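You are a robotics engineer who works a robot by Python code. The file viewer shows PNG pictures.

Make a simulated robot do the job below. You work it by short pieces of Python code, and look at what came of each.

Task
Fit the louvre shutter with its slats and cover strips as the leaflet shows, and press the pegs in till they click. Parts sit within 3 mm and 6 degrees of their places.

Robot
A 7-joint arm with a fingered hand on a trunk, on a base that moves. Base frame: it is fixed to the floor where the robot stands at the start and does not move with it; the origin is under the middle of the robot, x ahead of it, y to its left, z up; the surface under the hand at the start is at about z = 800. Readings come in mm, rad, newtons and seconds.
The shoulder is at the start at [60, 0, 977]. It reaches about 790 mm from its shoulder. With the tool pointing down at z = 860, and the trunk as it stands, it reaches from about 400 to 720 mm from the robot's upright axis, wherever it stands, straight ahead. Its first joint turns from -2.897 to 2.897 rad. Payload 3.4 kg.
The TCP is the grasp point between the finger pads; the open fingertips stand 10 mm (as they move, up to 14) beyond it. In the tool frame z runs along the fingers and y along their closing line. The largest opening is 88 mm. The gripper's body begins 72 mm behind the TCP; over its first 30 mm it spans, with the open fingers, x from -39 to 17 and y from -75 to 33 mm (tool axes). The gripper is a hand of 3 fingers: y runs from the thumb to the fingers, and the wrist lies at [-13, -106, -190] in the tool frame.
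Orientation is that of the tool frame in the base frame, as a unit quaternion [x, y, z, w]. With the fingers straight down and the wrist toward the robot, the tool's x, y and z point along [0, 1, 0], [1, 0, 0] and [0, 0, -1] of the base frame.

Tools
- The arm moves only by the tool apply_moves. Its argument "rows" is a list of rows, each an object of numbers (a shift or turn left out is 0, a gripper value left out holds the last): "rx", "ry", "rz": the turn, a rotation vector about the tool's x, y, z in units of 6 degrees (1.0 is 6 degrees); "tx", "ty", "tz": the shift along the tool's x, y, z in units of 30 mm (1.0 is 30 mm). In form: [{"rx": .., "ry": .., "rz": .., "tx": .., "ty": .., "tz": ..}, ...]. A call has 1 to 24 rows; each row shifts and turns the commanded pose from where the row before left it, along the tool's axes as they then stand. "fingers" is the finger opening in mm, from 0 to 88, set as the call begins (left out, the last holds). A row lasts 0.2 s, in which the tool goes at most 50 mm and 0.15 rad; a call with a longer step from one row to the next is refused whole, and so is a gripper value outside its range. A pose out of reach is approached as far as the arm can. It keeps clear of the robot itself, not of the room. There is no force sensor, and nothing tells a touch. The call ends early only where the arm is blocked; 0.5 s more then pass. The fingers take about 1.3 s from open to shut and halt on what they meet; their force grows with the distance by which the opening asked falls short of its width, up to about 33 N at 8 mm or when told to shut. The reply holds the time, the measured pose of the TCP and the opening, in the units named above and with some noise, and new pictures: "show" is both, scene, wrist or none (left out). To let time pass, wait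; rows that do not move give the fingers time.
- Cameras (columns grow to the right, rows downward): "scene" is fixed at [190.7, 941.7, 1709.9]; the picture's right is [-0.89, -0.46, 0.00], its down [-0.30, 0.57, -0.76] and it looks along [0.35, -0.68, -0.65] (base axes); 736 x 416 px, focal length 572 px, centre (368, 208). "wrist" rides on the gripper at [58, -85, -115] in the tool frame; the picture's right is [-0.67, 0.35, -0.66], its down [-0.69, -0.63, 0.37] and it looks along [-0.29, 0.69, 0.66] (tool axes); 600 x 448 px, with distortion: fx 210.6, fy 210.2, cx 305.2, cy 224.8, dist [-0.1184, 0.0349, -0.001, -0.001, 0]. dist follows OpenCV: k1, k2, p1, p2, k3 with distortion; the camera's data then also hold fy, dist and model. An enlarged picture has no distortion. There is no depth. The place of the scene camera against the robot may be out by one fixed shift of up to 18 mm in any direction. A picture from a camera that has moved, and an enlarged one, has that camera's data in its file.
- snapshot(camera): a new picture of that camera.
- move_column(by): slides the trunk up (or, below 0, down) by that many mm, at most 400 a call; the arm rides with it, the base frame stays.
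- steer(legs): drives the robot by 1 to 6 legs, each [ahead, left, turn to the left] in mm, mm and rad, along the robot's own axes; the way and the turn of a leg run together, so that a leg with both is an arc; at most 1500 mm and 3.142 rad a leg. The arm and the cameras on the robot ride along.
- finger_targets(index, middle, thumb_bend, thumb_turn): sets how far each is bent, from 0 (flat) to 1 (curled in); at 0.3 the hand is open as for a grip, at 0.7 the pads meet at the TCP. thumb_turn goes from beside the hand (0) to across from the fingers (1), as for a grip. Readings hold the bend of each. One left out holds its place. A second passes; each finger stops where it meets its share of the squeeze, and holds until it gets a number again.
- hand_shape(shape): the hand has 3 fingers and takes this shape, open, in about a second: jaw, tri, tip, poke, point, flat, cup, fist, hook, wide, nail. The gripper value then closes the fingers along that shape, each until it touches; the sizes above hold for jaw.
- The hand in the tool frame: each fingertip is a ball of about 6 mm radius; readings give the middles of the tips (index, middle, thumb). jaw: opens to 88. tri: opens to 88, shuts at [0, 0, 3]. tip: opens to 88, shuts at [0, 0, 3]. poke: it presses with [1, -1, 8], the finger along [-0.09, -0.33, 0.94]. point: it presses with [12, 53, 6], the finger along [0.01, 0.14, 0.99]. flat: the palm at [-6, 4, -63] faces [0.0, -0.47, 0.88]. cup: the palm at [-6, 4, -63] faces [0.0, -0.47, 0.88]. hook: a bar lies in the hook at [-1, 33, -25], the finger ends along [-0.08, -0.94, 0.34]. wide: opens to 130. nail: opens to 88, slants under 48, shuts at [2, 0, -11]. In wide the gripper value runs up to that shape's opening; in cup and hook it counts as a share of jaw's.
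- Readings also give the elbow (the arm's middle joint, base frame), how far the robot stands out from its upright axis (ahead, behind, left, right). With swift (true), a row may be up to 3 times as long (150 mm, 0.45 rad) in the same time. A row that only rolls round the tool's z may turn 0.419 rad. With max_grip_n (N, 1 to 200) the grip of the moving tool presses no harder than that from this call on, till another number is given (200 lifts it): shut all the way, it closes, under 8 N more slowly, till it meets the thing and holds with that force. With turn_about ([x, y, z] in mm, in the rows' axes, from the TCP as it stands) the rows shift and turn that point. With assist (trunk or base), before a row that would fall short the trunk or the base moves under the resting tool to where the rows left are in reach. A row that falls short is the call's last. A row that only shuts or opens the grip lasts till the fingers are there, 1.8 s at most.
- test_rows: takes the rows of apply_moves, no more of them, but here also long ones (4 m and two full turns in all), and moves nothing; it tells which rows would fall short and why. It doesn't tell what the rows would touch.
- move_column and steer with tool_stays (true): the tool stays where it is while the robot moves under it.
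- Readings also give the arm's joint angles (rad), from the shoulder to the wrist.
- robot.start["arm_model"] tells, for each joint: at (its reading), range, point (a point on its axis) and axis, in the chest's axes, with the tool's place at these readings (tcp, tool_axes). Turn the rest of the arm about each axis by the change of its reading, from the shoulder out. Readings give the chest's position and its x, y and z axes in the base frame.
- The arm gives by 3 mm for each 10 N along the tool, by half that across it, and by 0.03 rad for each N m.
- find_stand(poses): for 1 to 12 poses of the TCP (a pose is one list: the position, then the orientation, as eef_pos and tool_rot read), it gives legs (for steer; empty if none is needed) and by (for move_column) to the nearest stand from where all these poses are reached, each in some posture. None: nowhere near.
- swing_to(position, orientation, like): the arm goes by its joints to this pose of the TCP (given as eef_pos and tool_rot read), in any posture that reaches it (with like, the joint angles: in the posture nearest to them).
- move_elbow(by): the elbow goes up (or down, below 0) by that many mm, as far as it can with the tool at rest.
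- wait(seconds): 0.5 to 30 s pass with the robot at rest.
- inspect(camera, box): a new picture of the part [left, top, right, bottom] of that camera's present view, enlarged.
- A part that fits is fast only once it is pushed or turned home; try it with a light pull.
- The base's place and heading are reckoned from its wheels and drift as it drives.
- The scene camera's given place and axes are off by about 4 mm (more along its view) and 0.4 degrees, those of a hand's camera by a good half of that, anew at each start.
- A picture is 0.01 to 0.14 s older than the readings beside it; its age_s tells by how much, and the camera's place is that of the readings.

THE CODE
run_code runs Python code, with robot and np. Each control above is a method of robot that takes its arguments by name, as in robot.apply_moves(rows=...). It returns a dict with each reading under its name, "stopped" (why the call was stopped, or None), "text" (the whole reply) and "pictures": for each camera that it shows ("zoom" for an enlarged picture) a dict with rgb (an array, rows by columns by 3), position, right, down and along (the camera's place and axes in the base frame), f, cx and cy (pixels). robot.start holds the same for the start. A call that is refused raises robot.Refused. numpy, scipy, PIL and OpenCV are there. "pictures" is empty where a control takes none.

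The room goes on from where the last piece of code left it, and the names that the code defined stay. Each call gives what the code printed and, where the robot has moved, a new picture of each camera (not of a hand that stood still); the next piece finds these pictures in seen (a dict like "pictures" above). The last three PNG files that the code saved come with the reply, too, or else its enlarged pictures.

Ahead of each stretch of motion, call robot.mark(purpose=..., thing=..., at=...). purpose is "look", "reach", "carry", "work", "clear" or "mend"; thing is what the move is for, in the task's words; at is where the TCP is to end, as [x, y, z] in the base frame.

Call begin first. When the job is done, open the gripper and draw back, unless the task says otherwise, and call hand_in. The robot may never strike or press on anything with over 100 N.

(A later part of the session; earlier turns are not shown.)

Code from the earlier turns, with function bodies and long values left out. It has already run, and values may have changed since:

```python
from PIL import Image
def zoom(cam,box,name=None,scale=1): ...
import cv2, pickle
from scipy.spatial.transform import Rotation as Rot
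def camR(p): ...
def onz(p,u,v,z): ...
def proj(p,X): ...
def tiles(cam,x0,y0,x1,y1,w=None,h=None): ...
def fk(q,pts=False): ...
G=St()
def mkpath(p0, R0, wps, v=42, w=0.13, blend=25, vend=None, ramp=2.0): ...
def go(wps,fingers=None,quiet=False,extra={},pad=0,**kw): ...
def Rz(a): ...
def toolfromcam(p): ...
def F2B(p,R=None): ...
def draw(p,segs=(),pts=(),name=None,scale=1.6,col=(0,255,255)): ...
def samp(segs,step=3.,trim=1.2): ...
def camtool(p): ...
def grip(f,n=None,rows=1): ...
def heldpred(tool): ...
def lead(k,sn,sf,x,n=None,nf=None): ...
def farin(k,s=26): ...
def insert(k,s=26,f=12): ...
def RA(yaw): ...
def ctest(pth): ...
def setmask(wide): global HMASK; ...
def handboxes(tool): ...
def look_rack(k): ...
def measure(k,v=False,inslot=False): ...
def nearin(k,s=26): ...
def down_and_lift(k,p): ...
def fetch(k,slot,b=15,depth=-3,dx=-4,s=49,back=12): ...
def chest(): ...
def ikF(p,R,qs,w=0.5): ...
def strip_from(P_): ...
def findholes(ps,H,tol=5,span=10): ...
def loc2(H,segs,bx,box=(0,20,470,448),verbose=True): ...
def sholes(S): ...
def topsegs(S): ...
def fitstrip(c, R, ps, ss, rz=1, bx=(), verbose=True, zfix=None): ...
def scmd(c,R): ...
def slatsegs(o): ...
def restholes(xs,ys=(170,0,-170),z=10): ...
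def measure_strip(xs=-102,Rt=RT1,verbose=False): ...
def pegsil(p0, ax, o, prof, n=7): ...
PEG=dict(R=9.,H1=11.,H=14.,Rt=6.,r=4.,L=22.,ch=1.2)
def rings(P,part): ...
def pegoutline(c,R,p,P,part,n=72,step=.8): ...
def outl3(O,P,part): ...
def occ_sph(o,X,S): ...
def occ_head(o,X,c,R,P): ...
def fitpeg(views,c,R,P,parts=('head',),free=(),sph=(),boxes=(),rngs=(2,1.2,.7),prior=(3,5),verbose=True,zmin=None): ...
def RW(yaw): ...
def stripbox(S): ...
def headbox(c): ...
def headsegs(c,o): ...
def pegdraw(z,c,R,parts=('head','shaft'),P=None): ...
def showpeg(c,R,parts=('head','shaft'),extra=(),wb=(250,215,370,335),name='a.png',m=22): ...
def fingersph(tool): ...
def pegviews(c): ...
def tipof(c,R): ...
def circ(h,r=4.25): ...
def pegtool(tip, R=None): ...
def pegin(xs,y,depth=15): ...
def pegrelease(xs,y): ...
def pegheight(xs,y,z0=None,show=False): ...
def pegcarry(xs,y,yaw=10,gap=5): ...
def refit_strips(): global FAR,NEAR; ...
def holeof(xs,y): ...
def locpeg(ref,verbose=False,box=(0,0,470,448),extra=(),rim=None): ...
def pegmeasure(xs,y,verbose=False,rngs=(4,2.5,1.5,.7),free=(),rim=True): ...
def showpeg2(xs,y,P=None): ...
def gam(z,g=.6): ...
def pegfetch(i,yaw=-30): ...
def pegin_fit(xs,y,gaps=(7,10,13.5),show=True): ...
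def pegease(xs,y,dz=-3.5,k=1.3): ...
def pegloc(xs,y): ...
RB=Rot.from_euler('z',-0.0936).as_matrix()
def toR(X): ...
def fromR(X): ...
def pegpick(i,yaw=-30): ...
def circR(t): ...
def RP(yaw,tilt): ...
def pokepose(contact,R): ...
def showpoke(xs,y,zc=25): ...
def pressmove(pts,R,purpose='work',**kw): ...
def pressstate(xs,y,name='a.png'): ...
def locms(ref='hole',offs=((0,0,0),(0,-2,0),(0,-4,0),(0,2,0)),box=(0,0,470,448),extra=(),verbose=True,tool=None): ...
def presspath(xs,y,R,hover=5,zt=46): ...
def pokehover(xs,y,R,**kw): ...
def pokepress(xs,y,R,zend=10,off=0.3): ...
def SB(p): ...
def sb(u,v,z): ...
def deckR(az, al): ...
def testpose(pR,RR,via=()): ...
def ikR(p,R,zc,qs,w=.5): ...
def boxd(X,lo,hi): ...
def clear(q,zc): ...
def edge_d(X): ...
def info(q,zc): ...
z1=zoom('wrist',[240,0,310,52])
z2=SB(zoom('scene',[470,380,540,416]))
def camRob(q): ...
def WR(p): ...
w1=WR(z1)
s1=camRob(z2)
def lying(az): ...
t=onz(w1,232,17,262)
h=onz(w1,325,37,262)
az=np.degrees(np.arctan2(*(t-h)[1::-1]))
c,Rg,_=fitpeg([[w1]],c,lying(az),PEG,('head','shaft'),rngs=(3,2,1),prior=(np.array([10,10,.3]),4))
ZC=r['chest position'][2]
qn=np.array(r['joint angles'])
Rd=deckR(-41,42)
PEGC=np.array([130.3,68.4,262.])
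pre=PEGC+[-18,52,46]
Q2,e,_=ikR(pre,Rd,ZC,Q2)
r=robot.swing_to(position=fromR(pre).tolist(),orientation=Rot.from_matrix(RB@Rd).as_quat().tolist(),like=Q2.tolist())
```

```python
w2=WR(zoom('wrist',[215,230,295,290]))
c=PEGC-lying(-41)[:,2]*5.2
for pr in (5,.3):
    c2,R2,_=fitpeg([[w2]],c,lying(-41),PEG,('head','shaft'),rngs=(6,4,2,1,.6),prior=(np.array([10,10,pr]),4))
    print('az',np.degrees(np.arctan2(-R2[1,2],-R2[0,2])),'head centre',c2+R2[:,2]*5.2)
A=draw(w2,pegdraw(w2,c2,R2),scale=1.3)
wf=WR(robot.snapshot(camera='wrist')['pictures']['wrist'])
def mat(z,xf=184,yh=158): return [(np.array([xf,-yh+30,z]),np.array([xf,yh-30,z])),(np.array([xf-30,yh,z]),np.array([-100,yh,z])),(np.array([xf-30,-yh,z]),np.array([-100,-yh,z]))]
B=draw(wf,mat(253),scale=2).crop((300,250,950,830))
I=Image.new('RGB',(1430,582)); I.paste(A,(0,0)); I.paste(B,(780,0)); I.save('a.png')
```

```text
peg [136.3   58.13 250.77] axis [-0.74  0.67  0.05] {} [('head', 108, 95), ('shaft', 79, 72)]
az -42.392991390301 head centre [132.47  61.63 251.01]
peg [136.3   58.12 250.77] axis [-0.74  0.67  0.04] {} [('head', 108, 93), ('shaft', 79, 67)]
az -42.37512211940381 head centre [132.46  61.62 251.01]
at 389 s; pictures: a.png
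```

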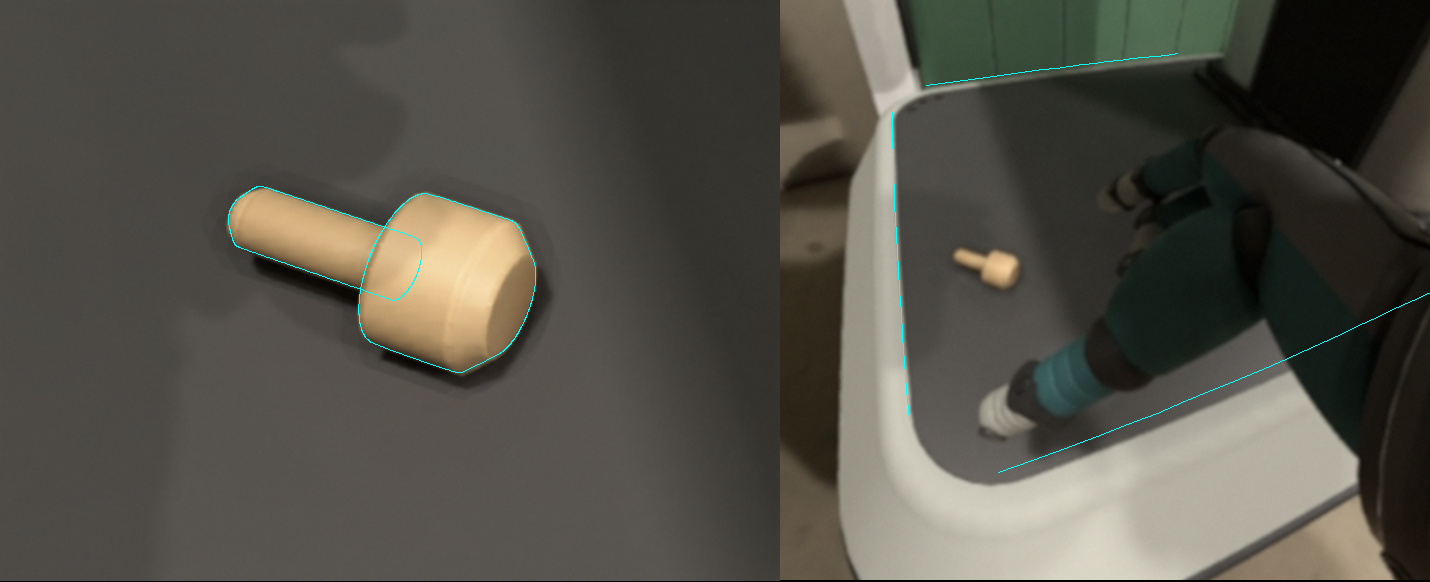

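```python
ps=[WR(p) for p in tiles('wrist',180,130,470,390,110,82)]
for z in (238,242,246,250):
    out=[]
    for nm,seg,ax in (('left',(np.array([150,163,z]),np.array([20,163,z])),1),('right',(np.array([150,-160,z]),np.array([-60,-160,z])),1),('front',(np.array([184,-120,z]),np.array([184,120,z])),0)):
        X,T=samp([seg],5); vals=[]
        for x_ in X:
            prof=[]; ds=np.arange(-22,22,.25)
            Y=x_+np.outer(ds,np.eye(3)[ax])*np.sign(x_[ax])
            for p in ps:
                uv=proj(p,Y)
                if (uv>2).all() and (uv[:,0]<597).all() and (uv[:,1]<445).all():
                    g=cv2.remap(p['rgb'].astype(np.float32).mean(2),uv[None,:,0].astype(np.float32),uv[None,:,1].astype(np.float32),cv2.INTER_LINEAR)[0]
                    d=np.gradient(cv2.GaussianBlur(g[None],(0,0),2)[0]); vals.append(Y[np.argmax(d),ax]); break
        out.append((nm,len(vals),np.round(np.percentile(vals,[25,50,75]),1).tolist() if vals else None))
    print(z,out)
Rd=deckR(-42,42)
for zt in (262,258,256,254,252,250,248):
    p=np.array([131,63,zt]); print(zt,testpose(p,Rd,via=[(p+[-8,8,22],Rd)]).split('\n')[0][:150])
```

```text
238 [('left', 15, [160.2, 160.5, 160.5]), ('right', 42, [-172.5, -172.5, -172.2]), ('front', 48, [186.5, 186.5, 186.5])]
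242 [('left', 15, [161.2, 161.2, 161.2]), ('right', 42, [-164.8, -164.6, -164.5]), ('front', 48, [185.5, 185.5, 185.5])]
246 [('left', 15, [162.2, 162.2, 162.2]), ('right', 42, [-157.0, -156.8, -156.5]), ('front', 48, [184.5, 184.8, 184.8])]
250 [('left', 15, [163.2, 163.2, 163.2]), ('right', 42, [-149.2, -149.0, -148.8]), ('front', 48, [183.8, 183.8, 183.8])]
262 every row is in reach
258 every row is in reach
256 every row is in reach
254 would fall short: row 2 (row 2: the arm would meet the robot's body; short by 3.0 mm and 0.0 rad; no clear posture reaches the last pose from here; it
252 would fall short: row 2 (row 2: the arm would meet the robot's body; short by 5.0 mm and 0.0 rad; no clear posture reaches the last pose from here; it
250 would fall short: row 2 (row 2: the arm would meet the robot's body; short by 8.0 mm and 0.0 rad; no clear posture reaches the last pose from here; it
248 would fall short: row 2 (row 2: the arm would meet the robot's body; short by 9.0 mm and 0.0 rad; no clear posture reaches the last pose from here; it
at 389 s; pictures: scene, wrist, 3103_zoom.png, 3104_zoom.png, 3105_zoom.png
```

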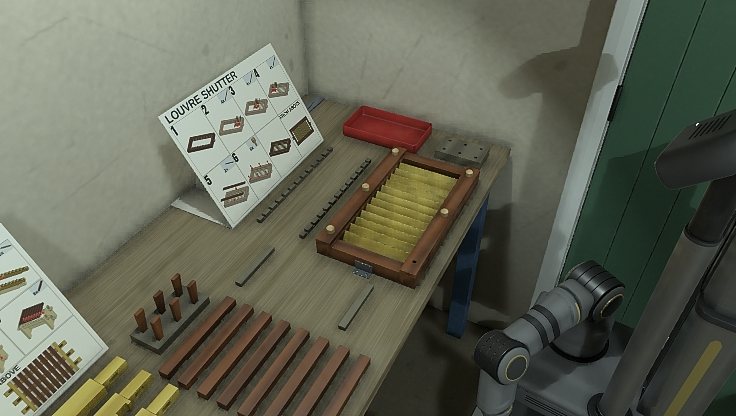

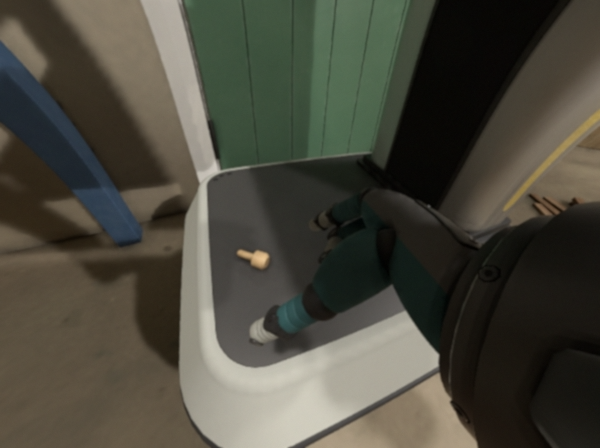

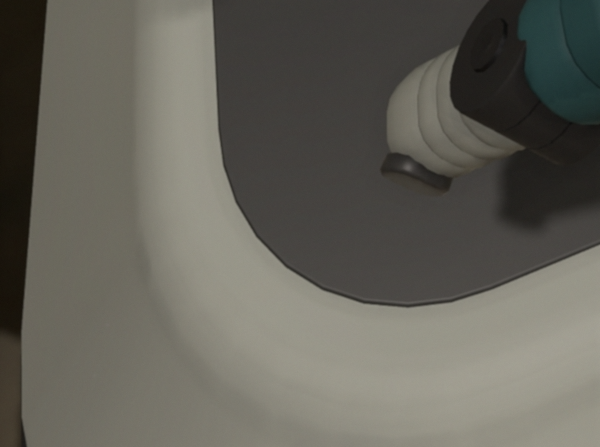

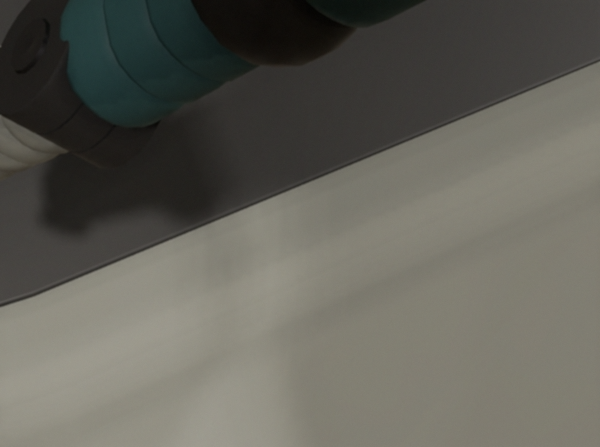

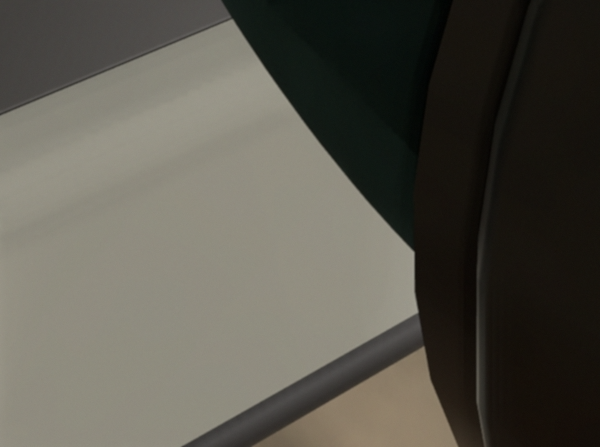

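```python
BALL=np.array([-0.8,0,4.0])
def deckfit(c,R,name='a.png',zp=.3):
    wf=WR(robot.snapshot(camera='wrist')['pictures']['wrist']); uv=proj(wf,c-R[:,2]*4).astype(int)
    w=WR(zoom('wrist',[int(uv[0])-50,int(uv[1])-38,int(uv[0])+50,int(uv[1])+38])); tool=camtool(w)
    sph=[s for i,s in enumerate(fingersph(tool)) if not 5<=i<10]
    c,R,_=fitpeg([[w]],c,R,PEG,('head','shaft'),sph=sph,rngs=(4,2.5,1.5,.7),prior=(np.array([10,10,zp]),4))
    tips=[(tool[0]+tool[1]@(np.array(G.r['fingertips'][i])+[-.8,0,1.2]),6) for i in (0,2)]
    draw(w,pegdraw(w,c,R),pts=tips,scale=1.4,name=name); hc=c+R[:,2]*5.2
    print('head centre',hc,'in tool',tool[1].T@(hc-tool[0]),'axis in tool',tool[1].T@R[:,2],'az',np.degrees(np.arctan2(-R[1,2],-R[0,2])),'tool',tool[0],'cmd',toR(G.cp))
    return c,R,tool
hc=c2+R2[:,2]*5.2; hc=hc+(camtool(w2)[0]+camtool(w2)[1]@G.Mp-hc)*(252-hc[2])/(433-hc[2])
Rd=deckR(-42.4,42); tgt=hc+[0,0,1.5]-Rd@BALL; print(hc,tgt)
a=tgt-Rd[:,2]*6+[0,0,10]
wps=[(fromR(a+[-3,4,12]),RB@Rd,18),(fromR(a),RB@Rd,8)]
robot.mark(purpose='mend',thing='peg',at=wps[-1][0].tolist())
r=go(wps,fingers=32,blend=8,ramp=1.3,pad=1); print(r['fingertips'],r['bend'])
c3,R3,tool=deckfit(hc-R2[:,2]*5.2,R2,zp=5)
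```

```text
[132.52  62.41 252.  ] [130.98  63.81 257.  ]
8 rows t 390.3 stop None pos [203.1  50.6 271.2] err [ 0.43 -0.06 -0.26] rot err(deg) [-0.37  0.14  0.1 ] w 31.7 q [-1.06  1.71  0.23  1.63 -0.74  0.91 -1.78]
[[0.9, 21.2, 2.8], [-8.5, -2.7, -39.2], [-0.1, -22.0, 2.3]] [0.56, 0.93, 0.56, 1.0]
peg [136.76  56.39 250.2 ] axis [-0.75  0.66  0.04] {} [('head', 66, 58), ('shaft', 84, 82)]
head centre [132.88  59.85 250.44] in tool [-10.39   2.16  21.21] axis in tool [-0.71  0.01 -0.7 ] az -41.69278747860795 tool [129.53  65.9  273.12] cmd [128.02  66.52 271.46]
at 390 s; pictures: scene, wrist, a.png
```

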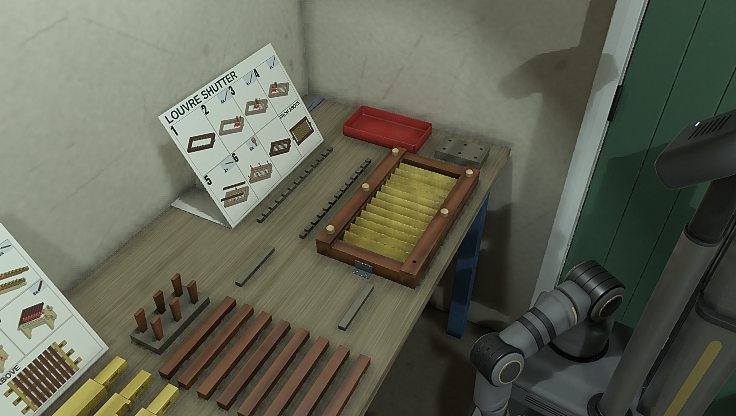

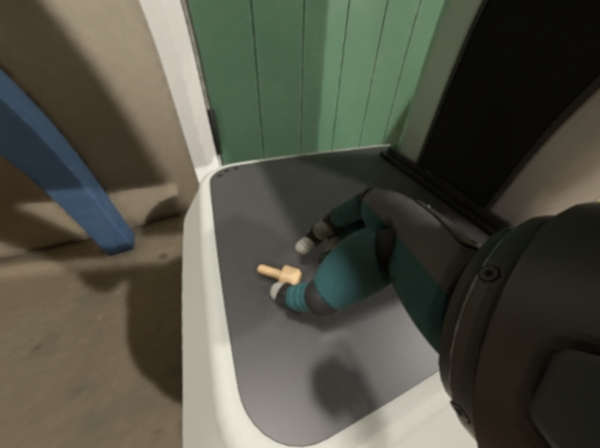

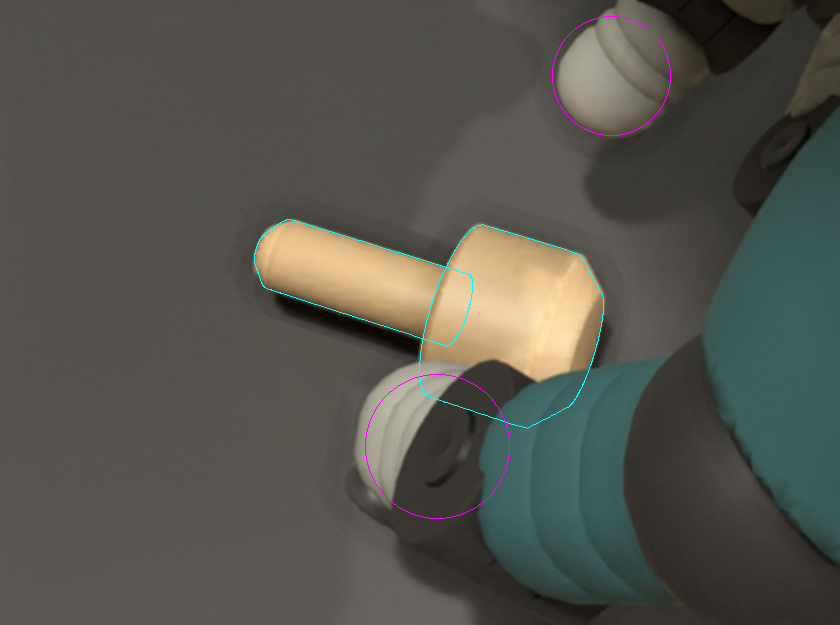

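```python
d=tool[1]@(np.array([-9.9,1.6,20.3])-[-.4,-.4,3.75]); print(d)
Rd2=deckR(-42,42); base=toR(G.cp)+d
for zt in (257,256,255.5,255,254.5,254,253):
    p=np.r_[base[:2],zt]; print(zt,testpose(p,Rd2,via=[(p+[0,0,6],Rd2)]).split('\n')[0][:110])
print(base)
```

```text
[  1.64  -4.27 -18.63]
257 every row is in reach
256 would fall short: row 2 (row 2: the arm would meet the robot's body; short by 3.0 mm and 0.0 rad; no clear pos
255.5 would fall short: row 2 (row 2: the arm would meet the robot's body; short by 3.0 mm and 0.0 rad; no clear pos
255 would fall short: row 2 (row 2: the arm would meet the robot's body; short by 4.0 mm and 0.0 rad; no clear pos
254.5 would fall short: row 2 (row 2: the arm would meet the robot's body; short by 5.0 mm and 0.0 rad; no clear pos
254 would fall short: row 2 (row 2: the arm would meet the robot's body; short by 5.0 mm and 0.0 rad; no clear pos
253 would fall short: row 2 (row 2: the arm would meet the robot's body; short by 6.0 mm and 0.0 rad; no clear pos
[129.66  62.25 252.83]
at 390 s; pictures: scene, wrist
```

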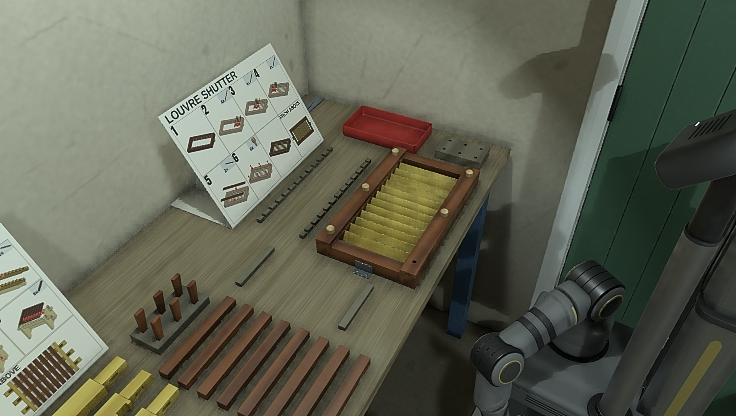

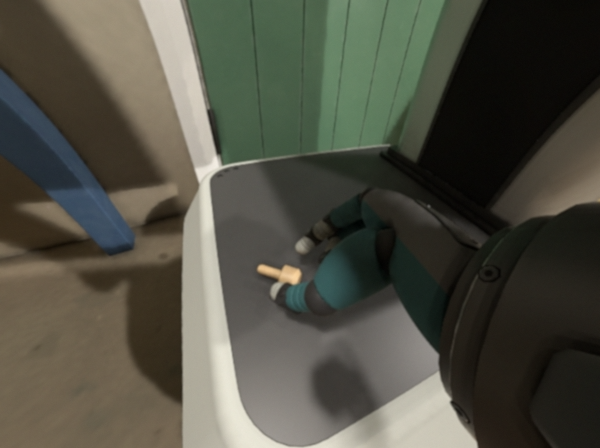

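```python
p=np.r_[base[:2],257.5]
wps=[(fromR(p+[0,0,6]),RB@Rd2,6),(fromR(p),RB@Rd2,3)]
robot.mark(purpose='mend',thing='peg',at=wps[-1][0].tolist())
r=go(wps,blend=2,ramp=1,pad=1); print(r['text'][:300])
c3,R3,tool=deckfit(c3+[0.2,.6,1],R3,zp=.3)
```

```text
6 rows t 391.5 stop None pos [204.2  46.1 259.1] err [ 0.29 -0.16  1.6 ] rot err(deg) [-0.37  0.14 -0.3 ] w 31.7 q [-1.06  1.76  0.23  1.58 -0.74  0.9  -1.78]
t: 391.5
eef_pos: [204.2, 46.1, 259.1]
tool_rot: [0.854, -0.376, 0.328, 0.148]
width: 31.7
shape: tip
bend: [0.55, 0.93, 0.56, 1.0]
fingertips: [[0.9, 21.2, 2.8], [-7.7, -2.6, -38.7], [-0.1, -22.0, 2.3]]
joint angles: [-1.065, 1.759, 0.225, 1.585, -0.745, 0.904, -1.784]
elbow: [261.6, 201.8, 694.1]

peg [135.79  56.87 249.89] axis [-0.74  0.67  0.05] {} [('head', 84, 67), ('shaft', 83, 79)]
head centre [131.93  60.34 250.14] in tool [-4.49 -0.89  8.72] axis in tool [-0.71  0.01 -0.71] az -41.91615391956601 tool [129.48  61.4  259.63] cmd [129.66  62.25 257.5 ]
at 392 s; pictures: scene, wrist, a.png
```

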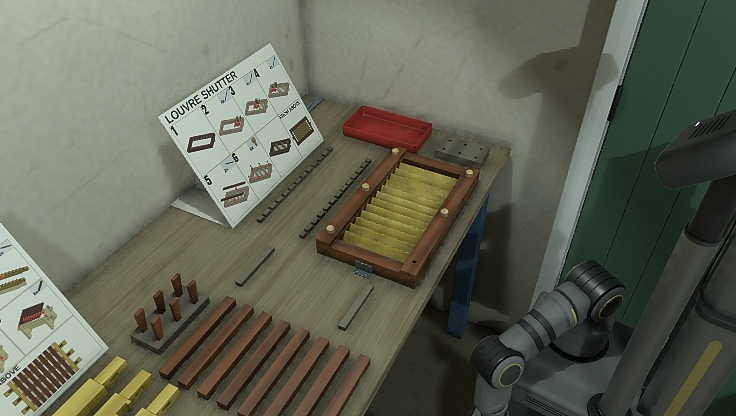

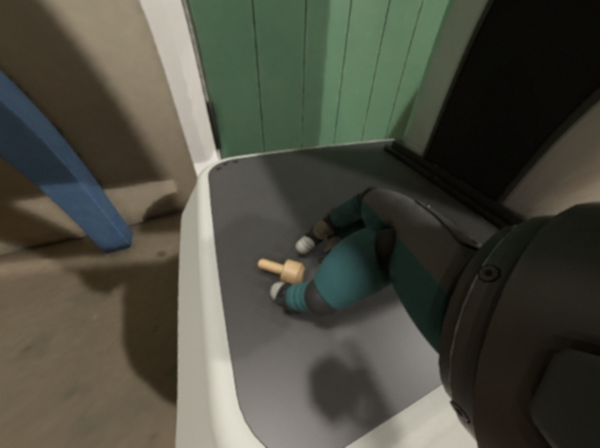

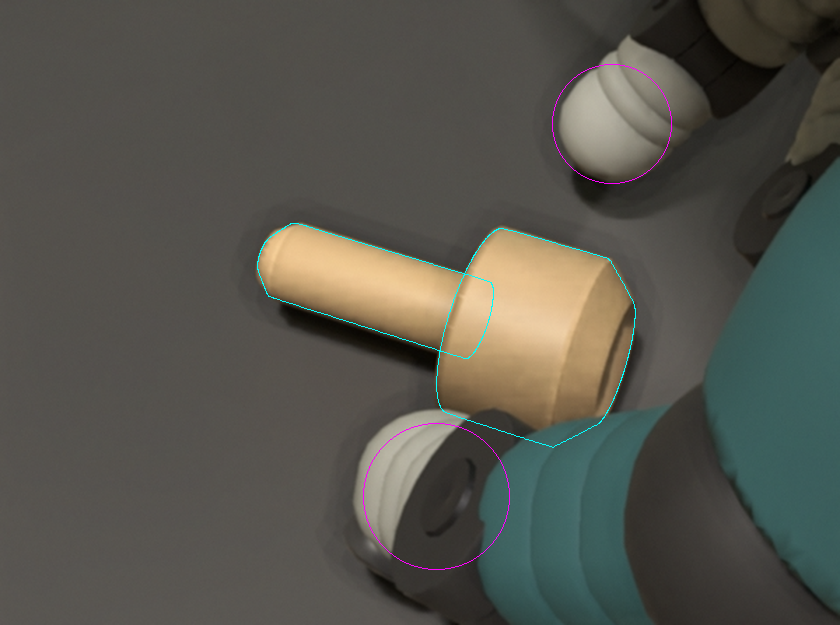

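```python
robot.mark(purpose='mend',thing='peg',at=(G.cp+[0,0,9]).tolist())
grip(0,4,rows=2)
c4,R4,tool=deckfit(c3,R3,'a.png',zp=.3)
```

```text
t 393.4 stop None pos [204.2  46.5 259. ] err [0.29 0.24 1.5 ] rot err(deg) [-0.37  0.14 -0.3 ] w 12.8 q [-1.06  1.76  0.23  1.58 -0.74  0.91 -1.78]
tips [[0.6, 12.4, 3.1], [-7.4, -2.4, -44.5], [1.4, -12.5, 1.2]] [0.64, 0.97, 0.63, 1.0]
peg [133.47  52.45 246.55] axis [-0.77  0.64  0.01] {} [('head', 31, 19), ('shaft', 83, 78)]
head centre [129.49  55.79 246.62] in tool [-5.64  4.25 12.3 ] axis in tool [-0.73  0.04 -0.68] az -40.01082790476712 tool [129.37  61.7  259.52] cmd [129.66  62.25 257.5 ]
at 393 s; pictures: scene, wrist, a.png
```

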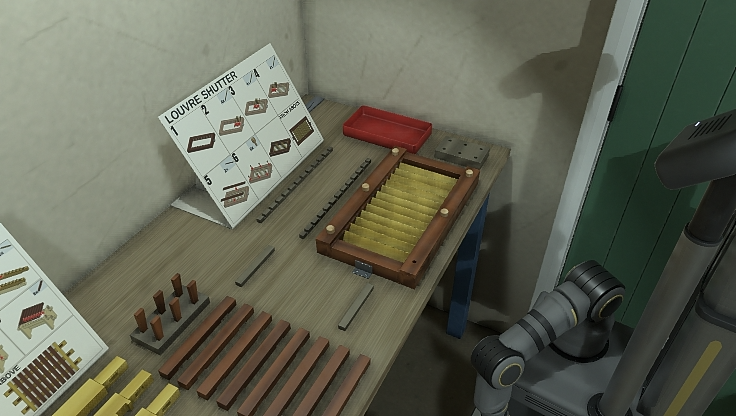

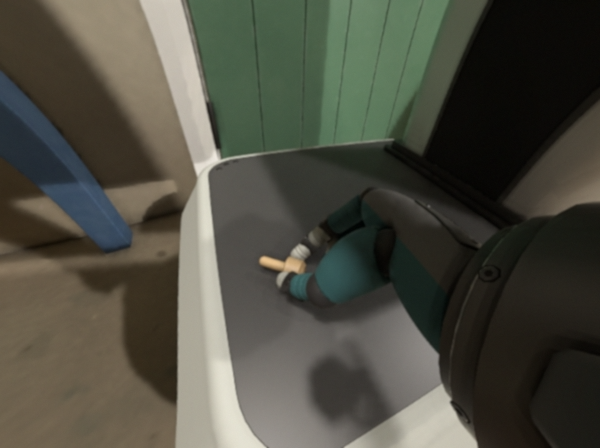

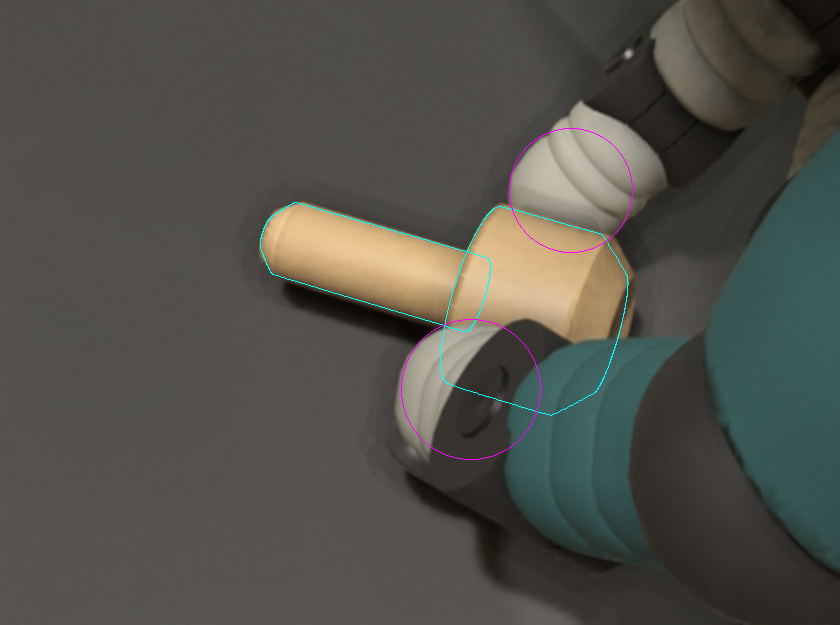

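```python
bx=[250,235,340,302]; i0=zoom('wrist',bx)['rgb']
r=go([(G.cp+[0,0,10],G.cR,4)],ramp=1); print(r['fingertips'],r['bend'])
i1=zoom('wrist',bx)['rgb']
r=robot.wait(seconds=1.5); G.r=r; print(r['width'],r['fingertips'],r['bend'])
i2=zoom('wrist',bx)['rgb']
Image.fromarray(np.hstack([i[60:400,40:480] for i in (i0,i1,i2)])).save('a.png')
```

```text
4 rows t 394.7 stop None pos [204.4  46.9 269.2] err [0.49 0.64 1.7 ] rot err(deg) [-0.17  0.05 -0.22] w 10.8 q [-1.06  1.72  0.23  1.63 -0.74  0.9  -1.78]
[[-0.5, 11.8, 4.1], [-7.6, -2.8, -46.0], [1.4, -12.5, 1.2]] [0.64, 0.98, 0.63, 1.0]
10.8 [[-0.5, 11.8, 4.1], [-7.6, -2.8, -46.0], [1.4, -12.5, 1.2]] [0.64, 0.98, 0.63, 1.0]
at 396 s; pictures: scene, wrist, a.png
```

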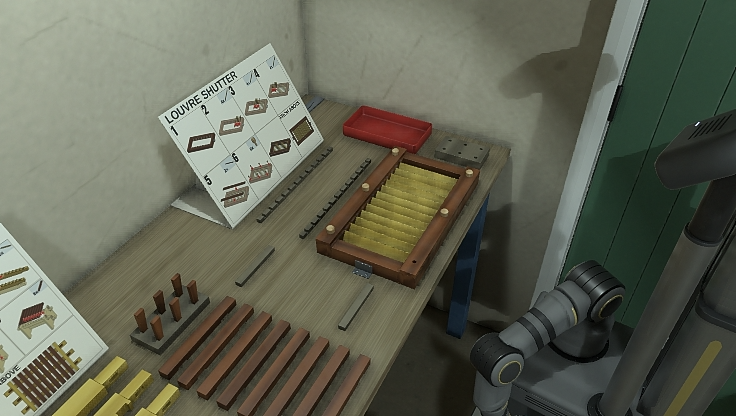

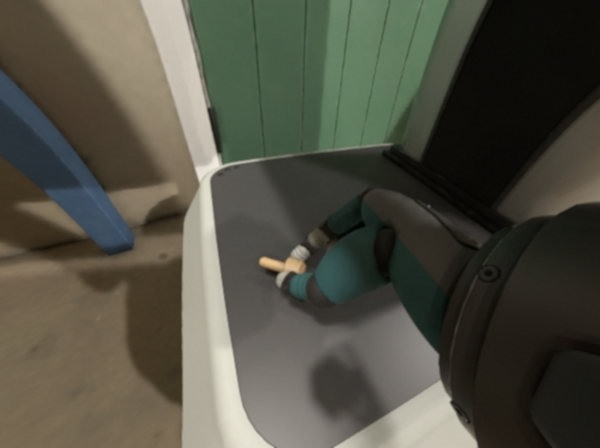

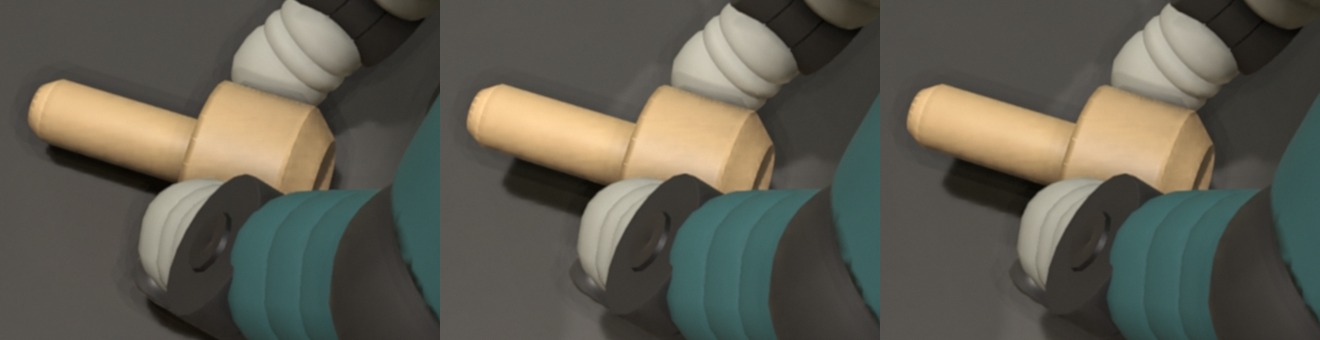

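```python
g1,g2=[i.astype(np.float32).mean(2)[120:260,50:400] for i in (i1,i2)]; print('creep px',cv2.phaseCorrelate(g1,g2,cv2.createHanningWindow(g1.shape[::-1],cv2.CV_32F))[0])
AXT=np.array([-0.715,0.02,-0.70]); AXT/=np.linalg.norm(AXT); CT=np.array([-4.5,-0.3,8.5])-AXT*5.2   # axis (tip to head) and underside centre in the tool
def insR(haz,ax=None):
    ax=AXT if ax is None else ax
    h=np.array([0,0,1.])-ax*ax[2]; h/=np.linalg.norm(h); Tm=np.c_[h,np.cross(ax,h),ax]
    return Rz(haz)@Tm.T
qn=np.array(G.r['joint angles']); rng_=np.random.default_rng(0)
for zc in (777,877,977):
  for haz in (-20,-40,-60):
    R=insR(haz); pF=np.array([-102,170,9+22.5+6])-R@CT; pb,Rb=F2B(pF,R); sols=[]
    for sd in ([-.6,.2,0,2,-.7,.8,-.5],[0.5,.5,1.5,2.2,-1,1,0],[-1.5,.5,-1.2,2.2,-.5,1,-.5],[-1,0,.3,2,1,1,-1.5]):
        q,e,P=ikR(toR(pb),RB.T@Rb,zc,sd,w=1)
        if e<.5: sols.append((q.round(2).tolist(),P[3].round().tolist()))
    print(zc,haz); [print('    ',s) for s in sols]
```

```text
creep px (0.0025444616616709936, -0.017653583833066477)
777 -20
     ([-0.87, -0.52, -0.18, 2.19, -0.42, 0.49, -0.63], [1.0, -80.0, 1020.0])
     ([1.13, 0.96, 2.37, 2.19, -1.41, 1.09, -0.02], [167.0, -171.0, 946.0])
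     ([-1.33, -0.6, -0.48, 2.19, -0.85, 0.63, -0.3], [46.0, -123.0, 1009.0])
     ([-0.15, -0.54, 0.32, 2.19, 0.4, 0.49, -1.3], [-47.0, -6.0, 1017.0])
777 -40
     ([-0.6, -0.39, 0.19, 2.11, -0.73, 0.68, -0.01], [0.0, -34.0, 1031.0])
     ([1.02, 0.74, 2.31, 2.11, -1.48, 1.3, 0.35], [165.0, -122.0, 986.0])
     ([-1.44, -0.44, -0.44, 2.11, -1.12, 0.91, 0.23], [64.0, -85.0, 1026.0])
     ([0.41, -0.72, 0.82, 2.11, 0.39, 0.58, -0.88], [-71.0, 84.0, 989.0])
777 -60
     ([-0.66, -0.19, 0.26, 1.93, -0.95, 1.05, 0.42], [42.0, -4.0, 1039.0])
     ([0.87, 0.46, 2.12, 1.93, -1.39, 1.45, 0.59], [147.0, -58.0, 1018.0])
     ([-1.62, -0.23, -0.57, 1.93, -1.14, 1.2, 0.51], [81.0, -30.0, 1038.0])
     ([0.81, -0.98, 1.05, 1.93, 0.46, 0.83, -0.6], [-60.0, 170.0, 936.0])
877 -20
     ([-0.66, -0.43, -0.04, 2.46, -0.61, 0.14, -0.38], [1.0, -48.0, 1129.0])
     ([1.17, 0.99, 2.17, 2.46, -1.71, 0.92, 0.25], [168.0, -180.0, 1036.0])
     ([-1.28, -0.51, -0.55, 2.46, -1.34, 0.35, 0.21], [48.0, -103.0, 1118.0])
     ([-0.24, -0.45, 0.31, 2.46, 0.67, 0.14, -1.58], [-24.0, -10.0, 1126.0])
877 -40
     ([-0.54, -0.31, 0.27, 2.36, -1.16, 0.49, 0.52], [15.0, -17.0, 1135.0])
     ([0.99, 0.72, 2.11, 2.36, -1.69, 1.16, 0.65], [172.0, -118.0, 1084.0])
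     ([-1.53, -0.37, -0.6, 2.36, -1.44, 0.76, 0.65], [77.0, -69.0, 1130.0])
     ([0.51, -0.78, 1.05, 2.36, 0.73, 0.31, -1.08], [-74.0, 109.0, 1075.0])
877 -60
     ([-0.72, -0.1, 0.23, 2.17, -1.17, 0.92, 0.78], [62.0, 11.0, 1140.0])
     ([0.8, 0.36, 1.9, 2.17, -1.46, 1.24, 0.88], [141.0, -37.0, 1125.0])
     ([-1.71, -0.13, -0.72, 2.17, -1.26, 1.01, 0.82], [84.0, -5.0, 1139.0])
     ([0.82, -1.15, 1.22, 2.17, 0.72, 0.64, -0.64], [-75.0, 192.0, 993.0])
977 -20
977 -40
     ([-0.74, -0.04, 0.1, 2.5, -1.9, 0.56, 1.33], [76.0, 18.0, 1239.0])
     ([0.74, 0.64, 1.68, 2.5, -2.02, 1.08, 1.04], [196.0, -77.0, 1189.0])
     ([-2.61, 0.19, -1.79, 2.5, -1.91, 0.41, 1.44], [41.0, 50.0, 1234.0])
     ([-0.81, -0.04, 0.04, 2.5, -1.9, 0.56, 1.33], [76.0, 18.0, 1239.0])
977 -60
     ([-0.83, 0.13, 0.13, 2.29, -1.48, 0.87, 1.23], [103.0, 53.0, 1231.0])
     ([0.26, 0.42, 1.3, 2.29, -1.69, 1.2, 1.22], [180.0, 2.0, 1211.0])
     ([-2.29, 0.88, -1.53, 2.29, -0.04, 0.28, 0.2], [-47.0, 174.0, 1142.0])
     ([-0.94, 0.13, 0.02, 2.29, -1.47, 0.86, 1.23], [100.0, 55.0, 1231.0])
at 396 s; pictures: none, as the robot has not moved
```

```python
from scipy.interpolate import PchipInterpolator
HP=np.array([[20,0,33],[0,0,12],[0,30,-20],[0,-35,-20],[-39,-75,-72],[17,33,-72],[-39,33,-72],[17,-75,-102],[58,-85,-115],[85,-85,-115],[-13,-106,-190]],float)
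Ri=insR(-20); pH=np.array([-102,170,9+22.5+12])-Ri@CT; pb,Rb=F2B(pH,Ri)
Qd,e,_=ikR(toR(pb),RB.T@Rb,ZC,[-0.87,-0.52,-0.05,2.19,-0.42,0.49,-0.63],w=1)
pb2,_=F2B(pH+[-25,25,65],Ri); Qe,e2,_=ikR(toR(pb2),RB.T@Rb,ZC,Qd,w=1); print(Qd,e,Qe,e2)
K=np.array([qn,[-1.15,1.5,0.25,1.55,-0.72,0.95,-1.72],[-1.35,0.75,0.2,1.7,-0.65,0.85,-1.35],[-1.3,-0.2,0.05,1.8,-0.5,0.65,-0.9],Qe,Qd])
sp=PchipInterpolator([0,.6,1.8,3.2,4.2,4.7],K)
def edge_d(X):
    B=np.array([fromR(x) for x in X]); return boxd(B,np.array([445,-430,700]),np.array([1200,1500,843])).min()
for s in np.linspace(0,4.7,16): print(round(s,1),info(sp(s),ZC))
```

```text
[-0.85 -0.52 -0.17  2.18 -0.38  0.51 -0.66] 0.0 [-0.87 -0.5  -0.06  1.96 -0.37  0.73 -0.61] 0.0
0.0 tcp [131.  62. 270.] z [ 0.49 -0.45 -0.74] y [-0.67 -0.74  0.  ] elbow [177. 223. 705.] wrist [101. 232. 402.] | hand-table 343 arm-table 178 hand-carr 75 fore-carr 77 ymax 232
0.3 tcp [155. 132. 282.] z [ 0.56 -0.36 -0.74] y [-0.66 -0.74 -0.14] elbow [169. 234. 732.] wrist [111. 286. 429.] | hand-table 315 arm-table 185 hand-carr 65 fore-carr 110 ymax 286
0.6 tcp [173. 200. 309.] z [ 0.63 -0.26 -0.73] y [-0.63 -0.72 -0.29] elbow [159. 243. 766.] wrist [115. 334. 470.] | hand-table 281 arm-table 195 hand-carr 88 fore-carr 146 ymax 334
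0.9 tcp [183. 265. 353.] z [ 0.7  -0.16 -0.7 ] y [-0.6  -0.66 -0.45] elbow [143. 247. 810.] wrist [110. 374. 526.] | hand-table 244 arm-table 210 hand-carr 126 fore-carr 186 ymax 374
1.3 tcp [184. 327. 412.] z [ 0.76 -0.05 -0.65] y [-0.57 -0.54 -0.62] elbow [123. 241. 861.] wrist [ 97. 404. 596.] | hand-table 214 arm-table 231 hand-carr 153 fore-carr 230 ymax 404
1.6 tcp [182. 378. 483.] z [ 0.8   0.03 -0.6 ] y [-0.55 -0.36 -0.75] elbow [106. 221. 912.] wrist [ 86. 422. 673.] | hand-table 198 arm-table 250 hand-carr 188 fore-carr 274 ymax 438
1.9 tcp [189. 417. 560.] z [ 0.83  0.08 -0.56] y [-0.55 -0.12 -0.83] elbow [ 96. 189. 956.] wrist [ 88. 427. 753.] | hand-table 173 arm-table 248 hand-carr 224 fore-carr 318 ymax 458
2.2 tcp [202. 448. 654.] z [ 0.85  0.13 -0.51] y [-0.53  0.18 -0.83] elbow [ 88. 145. 995.] wrist [ 97. 417. 842.] | hand-table 125 arm-table 240 hand-carr 269 fore-carr 368 ymax 482
2.5 tcp [216. 461. 760.] z [ 0.86  0.18 -0.48] y [-0.5   0.48 -0.72] elbow [  77.   90. 1023.] wrist [106. 388. 933.] | hand-table 92 arm-table 250 hand-carr 317 fore-carr 416 ymax 497
2.8 tcp [228. 449. 857.] z [ 0.87  0.21 -0.45] y [-0.45  0.71 -0.54] elbow [  66.   35. 1038.] wrist [ 114.  342. 1009.] | hand-table 83 arm-table 283 hand-carr 360 fore-carr 454 ymax 483
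3.1 tcp [239. 421. 925.] z [ 0.86  0.22 -0.46] y [-0.39  0.86 -0.34] elbow [  56.  -10. 1040.] wrist [ 121.  295. 1058.] | hand-table 92 arm-table 313 hand-carr 389 fore-carr 469 ymax 451
3.4 tcp [269. 375. 958.] z [ 0.85  0.14 -0.51] y [-0.26  0.95 -0.17] elbow [  45.  -42. 1036.] wrist [ 141.  251. 1084.] | hand-table 98 arm-table 320 hand-carr 403 fore-carr 466 ymax 406
3.8 tcp [322. 300. 971.] z [ 0.8  -0.02 -0.6 ] y [ 0.    1.   -0.03] elbow [  24.  -64. 1029.] wrist [ 178.  198. 1099.] | hand-table 93 arm-table 313 hand-carr 410 fore-carr 459 ymax 335
4.1 tcp [356. 232. 962.] z [ 0.72 -0.15 -0.68] y [0.23 0.97 0.03] elbow [   3.  -73. 1023.] wrist [ 203.  156. 1097.] | hand-table 81 arm-table 299 hand-carr 406 fore-carr 453 ymax 278
4.4 tcp [370. 206. 929.] z [ 0.67 -0.2  -0.71] y [0.29 0.96 0.01] elbow [  -1.  -76. 1021.] wrist [ 220.  139. 1072.] | hand-table 48 arm-table 270 hand-carr 380 fore-carr 451 ymax 255
4.7 tcp [389. 194. 885.] z [ 0.69 -0.18 -0.7 ] y [0.27 0.96 0.02] elbow [  -0.  -79. 1021.] wrist [ 237.  125. 1025.] | hand-table 5 arm-table 222 hand-carr 336 fore-carr 450 ymax 242
at 396 s; pictures: none, as the robot has not moved
```

```python
ss=[.3,.6,1.0,1.5,2.0,2.5,3.0,3.4,3.8,4.2]; vs=[20,30,42,45,45,45,45,45,40,30]
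wps=[]
for s,v in zip(ss,vs):
    t,R=fk(sp(s)); wps.append((fromR(t+[0,0,ZC]+([0,0,6] if s<.7 else [0,0,0])),RB@R,v))
wps.append((pb,Rb,14))
pth=mkpath(G.cp,G.cR,wps,blend=50,w=.14,ramp=1.6); print(len(pth))
q=qn.copy()
for k,(p_,R_) in enumerate(pth):
    q,e,_=ikR(toR(p_),RB.T@R_,ZC,q,w=2)
    if k%3==0 or k==len(pth)-1: t=info(q,ZC); print(k,q,e,t[:22],t[t.index('elbow'):t.index('wrist')],t.split('|')[1])
ctest(pth)
```

```text
37
0 [-1.07  1.72  0.23  1.62 -0.75  0.9  -1.77] 0.0 tcp [132.  68. 269.] z elbow [175. 225. 706.]   hand-table 342 arm-table 180 hand-carr 74 fore-carr 80 ymax 236
3 [-1.09  1.62  0.25  1.61 -0.74  0.93 -1.75] 0.0 tcp [150. 119. 285.] z elbow [173. 233. 732.]   hand-table 316 arm-table 182 hand-carr 58 fore-carr 105 ymax 276
6 [-1.13  1.47  0.27  1.59 -0.75  0.95 -1.7 ] 0.0 tcp [170. 193. 314.] z elbow [164. 241. 770.]   hand-table 279 arm-table 189 hand-carr 82 fore-carr 144 ymax 329
9 [-1.2   1.22  0.29  1.62 -0.76  0.94 -1.56] 0.0 tcp [183. 293. 383.] z elbow [144. 241. 836.]   hand-table 226 arm-table 209 hand-carr 134 fore-carr 206 ymax 387
12 [-1.24  0.91  0.32  1.69 -0.76  0.9  -1.38] 0.0 tcp [184. 375. 485.] z elbow [123. 216. 912.]   hand-table 196 arm-table 237 hand-carr 186 fore-carr 273 ymax 436
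15 [-1.23  0.59  0.33  1.74 -0.72  0.85 -1.22] 0.0 tcp [195. 430. 604.] z elbow [108. 165. 976.]   hand-table 150 arm-table 243 hand-carr 242 fore-carr 340 ymax 461
18 [-1.17  0.28  0.33  1.77 -0.65  0.76 -1.11] 0.0 tcp [212. 455. 732.] z elbow [  91.  100. 1018.]   hand-table 96 arm-table 244 hand-carr 302 fore-carr 403 ymax 491
21 [-1.11 -0.02  0.29  1.8  -0.52  0.67 -1.03] 0.0 tcp [229. 442. 858.] z elbow [  64.   28. 1038.]   hand-table 83 arm-table 284 hand-carr 357 fore-carr 455 ymax 476
24 [-1.05 -0.28  0.19  1.83 -0.39  0.64 -0.9 ] 0.0 tcp [261. 386. 946.] z elbow [  36.  -31. 1037.]   hand-table 92 arm-table 316 hand-carr 396 fore-carr 467 ymax 418
27 [-0.93 -0.43  0.07  1.89 -0.34  0.69 -0.74] 0.0 tcp [323. 294. 967.] z elbow [  12.  -61. 1028.]   hand-table 89 arm-table 310 hand-carr 406 fore-carr 458 ymax 330
30 [-0.82 -0.5  -0.02  1.99 -0.33  0.69 -0.66] 0.0 tcp [362. 222. 944.] z elbow [  -4.  -71. 1022.]   hand-table 63 arm-table 283 hand-carr 391 fore-carr 452 ymax 269
33 [-0.81 -0.52 -0.08  2.1  -0.33  0.59 -0.68] 0.0 tcp [378. 203. 912.] z elbow [  -6.  -74. 1021.]   hand-table 31 arm-table 250 hand-carr 361 fore-carr 450 ymax 251
36 [-0.81 -0.51 -0.13  2.18 -0.33  0.5  -0.7 ] 0.0 tcp [389. 194. 885.] z elbow [  -4.  -74. 1021.]   hand-table 5 arm-table 222 hand-carr 336 fore-carr 450 ymax 242
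every row is in reach
fingertips at the last pose, as now bent (base frame): [[481.0, 163.0, 885.0], [448.0, 160.0, 925.0], [470.0, 141.0, 885.0]]
at 396 s; pictures: scene, wrist
```

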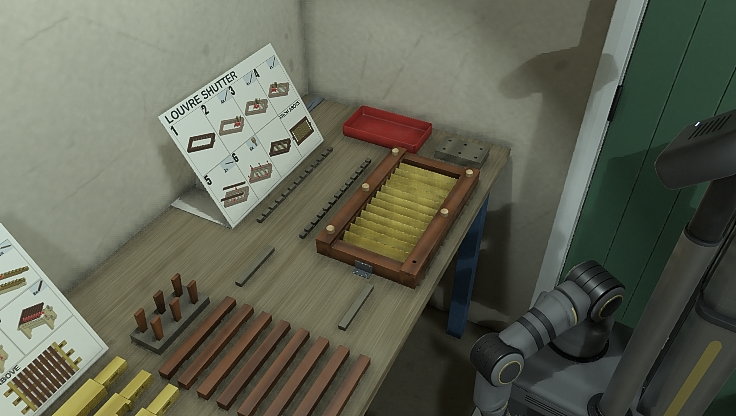

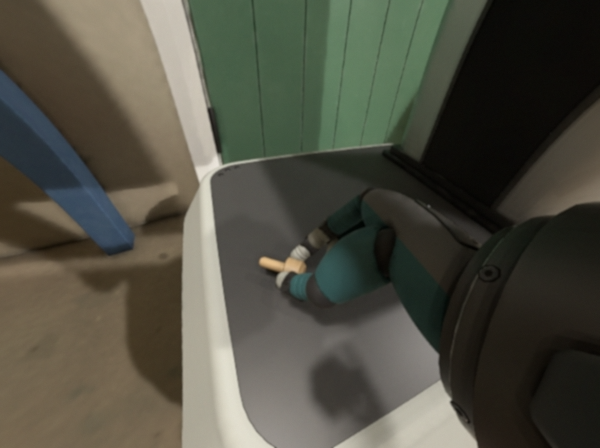

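```python
robot.mark(purpose='mend',thing='peg',at=pb.tolist())
w1_=[(p_,R_,v) for (p_,R_,_),v in zip(wps[:7],[24,36,46,48,48,48,48])]
print(len(mkpath(G.cp,G.cR,w1_,blend=50,w=.145,ramp=1.6)))
r=go(w1_,blend=50,w=.145,ramp=1.6); print(r['fingertips'],r['elbow'])
if r['width']>8 and not r['stopped']:
    robot.mark(purpose='carry',thing='peg',at=pb.tolist())
    r=go(wps[7:],blend=50,w=.14,ramp=1.6,pad=1); print(r['fingertips'],r['elbow'])
z=zoom('scene',[380,215,470,290],'a.png',1.3)
```

```text
22
22 rows t 401.7 stop None pos [342.2 408.3 902. ] err [-0.7  1.6  0.9] rot err(deg) [ 0.1  -0.28  0.19] w 8.4 q [-1.05 -0.11  0.31  1.78 -0.47  0.64 -1.01]
[[-0.5, 11.8, 4.1], [-7.6, -2.8, -46.0], [0.9, -12.5, 3.2]] [123.3, -1.5, 1037.9]
16 rows t 405.0 stop None pos [473.7 152.7 885.9] err [-0.8  -0.78  0.44] rot err(deg) [-0.28 -0.23  0.07] w 8.5 q [-0.79 -0.51 -0.13  2.17 -0.3   0.5  -0.74]
[[-0.5, 11.8, 4.1], [-7.6, -2.8, -46.0], [0.9, -12.5, 3.2]] [53.4, -73.9, 1021.4]
at 405 s; pictures: scene, wrist, a.png
```

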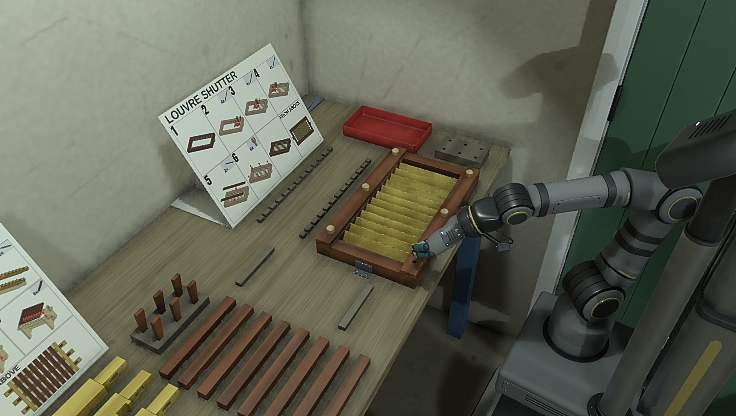

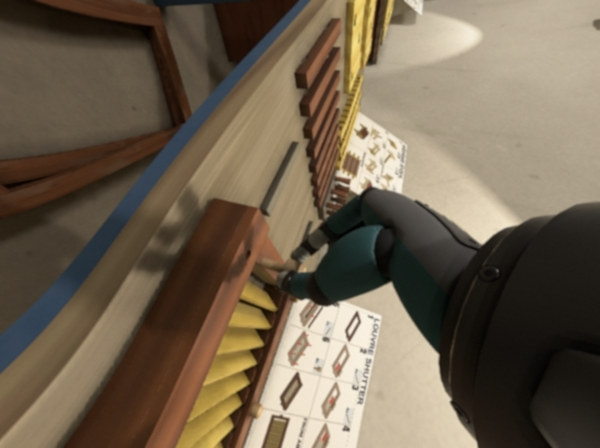

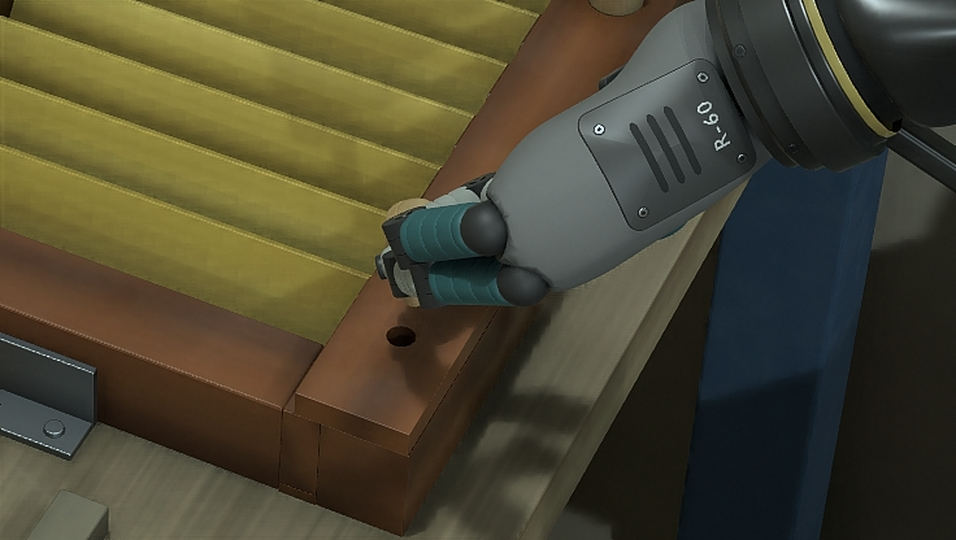

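```python
refit_strips()
locms(offs=((0,0,0),(0,-2,0),(0,2,0),(2,0,2),(-2,0,2),(2,0,-2),(-2,0,-2)),verbose=2)
G.hold=(CT.copy(),np.c_[np.cross([0,1.,0],AXT),[0,1.,0],AXT]); G.hold=(G.hold[0],np.linalg.qr(G.hold[1])[0]*np.sign(np.diag(np.linalg.qr(G.hold[1])[1])))
G.c,G.R=heldpred(G.tool); print(G.c-[-102,170,9],G.R[:,2])
V=pegviews(G.c+[0,0,-5]); h=holeof(-102,170)
A=draw(gam(V[0][0],.6),pegdraw(V[0][0],G.c,G.R)+circ(h),scale=1.3); B=draw(gam(V[1][0],.7),pegdraw(V[1][0],G.c,G.R)+circ(h),scale=1.4).crop((260,0,760,582))
I=Image.new('RGB',(1280,582)); I.paste(A,(0,0)); I.paste(B,(780,0)); I.save('a.png')
```

```text
102 {} -102 {170: array([0.19, 0.14])} 
(0, 0, 0) cam [-0.61 -1.87 -0.77] [ 0.16 -0.01  0.1 ] n 447 inl 390 med 0.1 holes []
(0, -2, 0) cam [-0.59  0.19 -0.79] [ 0.15 -0.01  0.09] n 448 inl 397 med 0.11 holes []
(0, 2, 0) cam [-1.36 -3.78 -0.13] [0.22 0.05 0.11] n 420 inl 374 med 0.1 holes []
(2, 0, 2) cam [ 6.29 -4.5  -4.65] [ 0.67 -0.69  0.57] n 362 inl 272 med 0.13 holes []
(-2, 0, 2) cam [ 1.19 -1.99 -2.76] [ 0.19 -0.03  0.13] n 451 inl 398 med 0.11 holes []
(2, 0, -2) cam [-2.68 -1.9   1.23] [ 0.17 -0.01  0.11] n 449 inl 407 med 0.11 holes []
(-2, 0, -2) cam [ 1.41 -1.82  1.19] [ 0.16 -0.01  0.09] n 448 inl 394 med 0.1 holes []
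loc [-0.68 -1.9  -0.77] 449 inl 407 med 0.11 holes [] tool [-111.55  170.34   51.93]
[-1.   -3.19 35.02] [-0.01 -0.02  1.  ]
at 405 s; pictures: a.png
```

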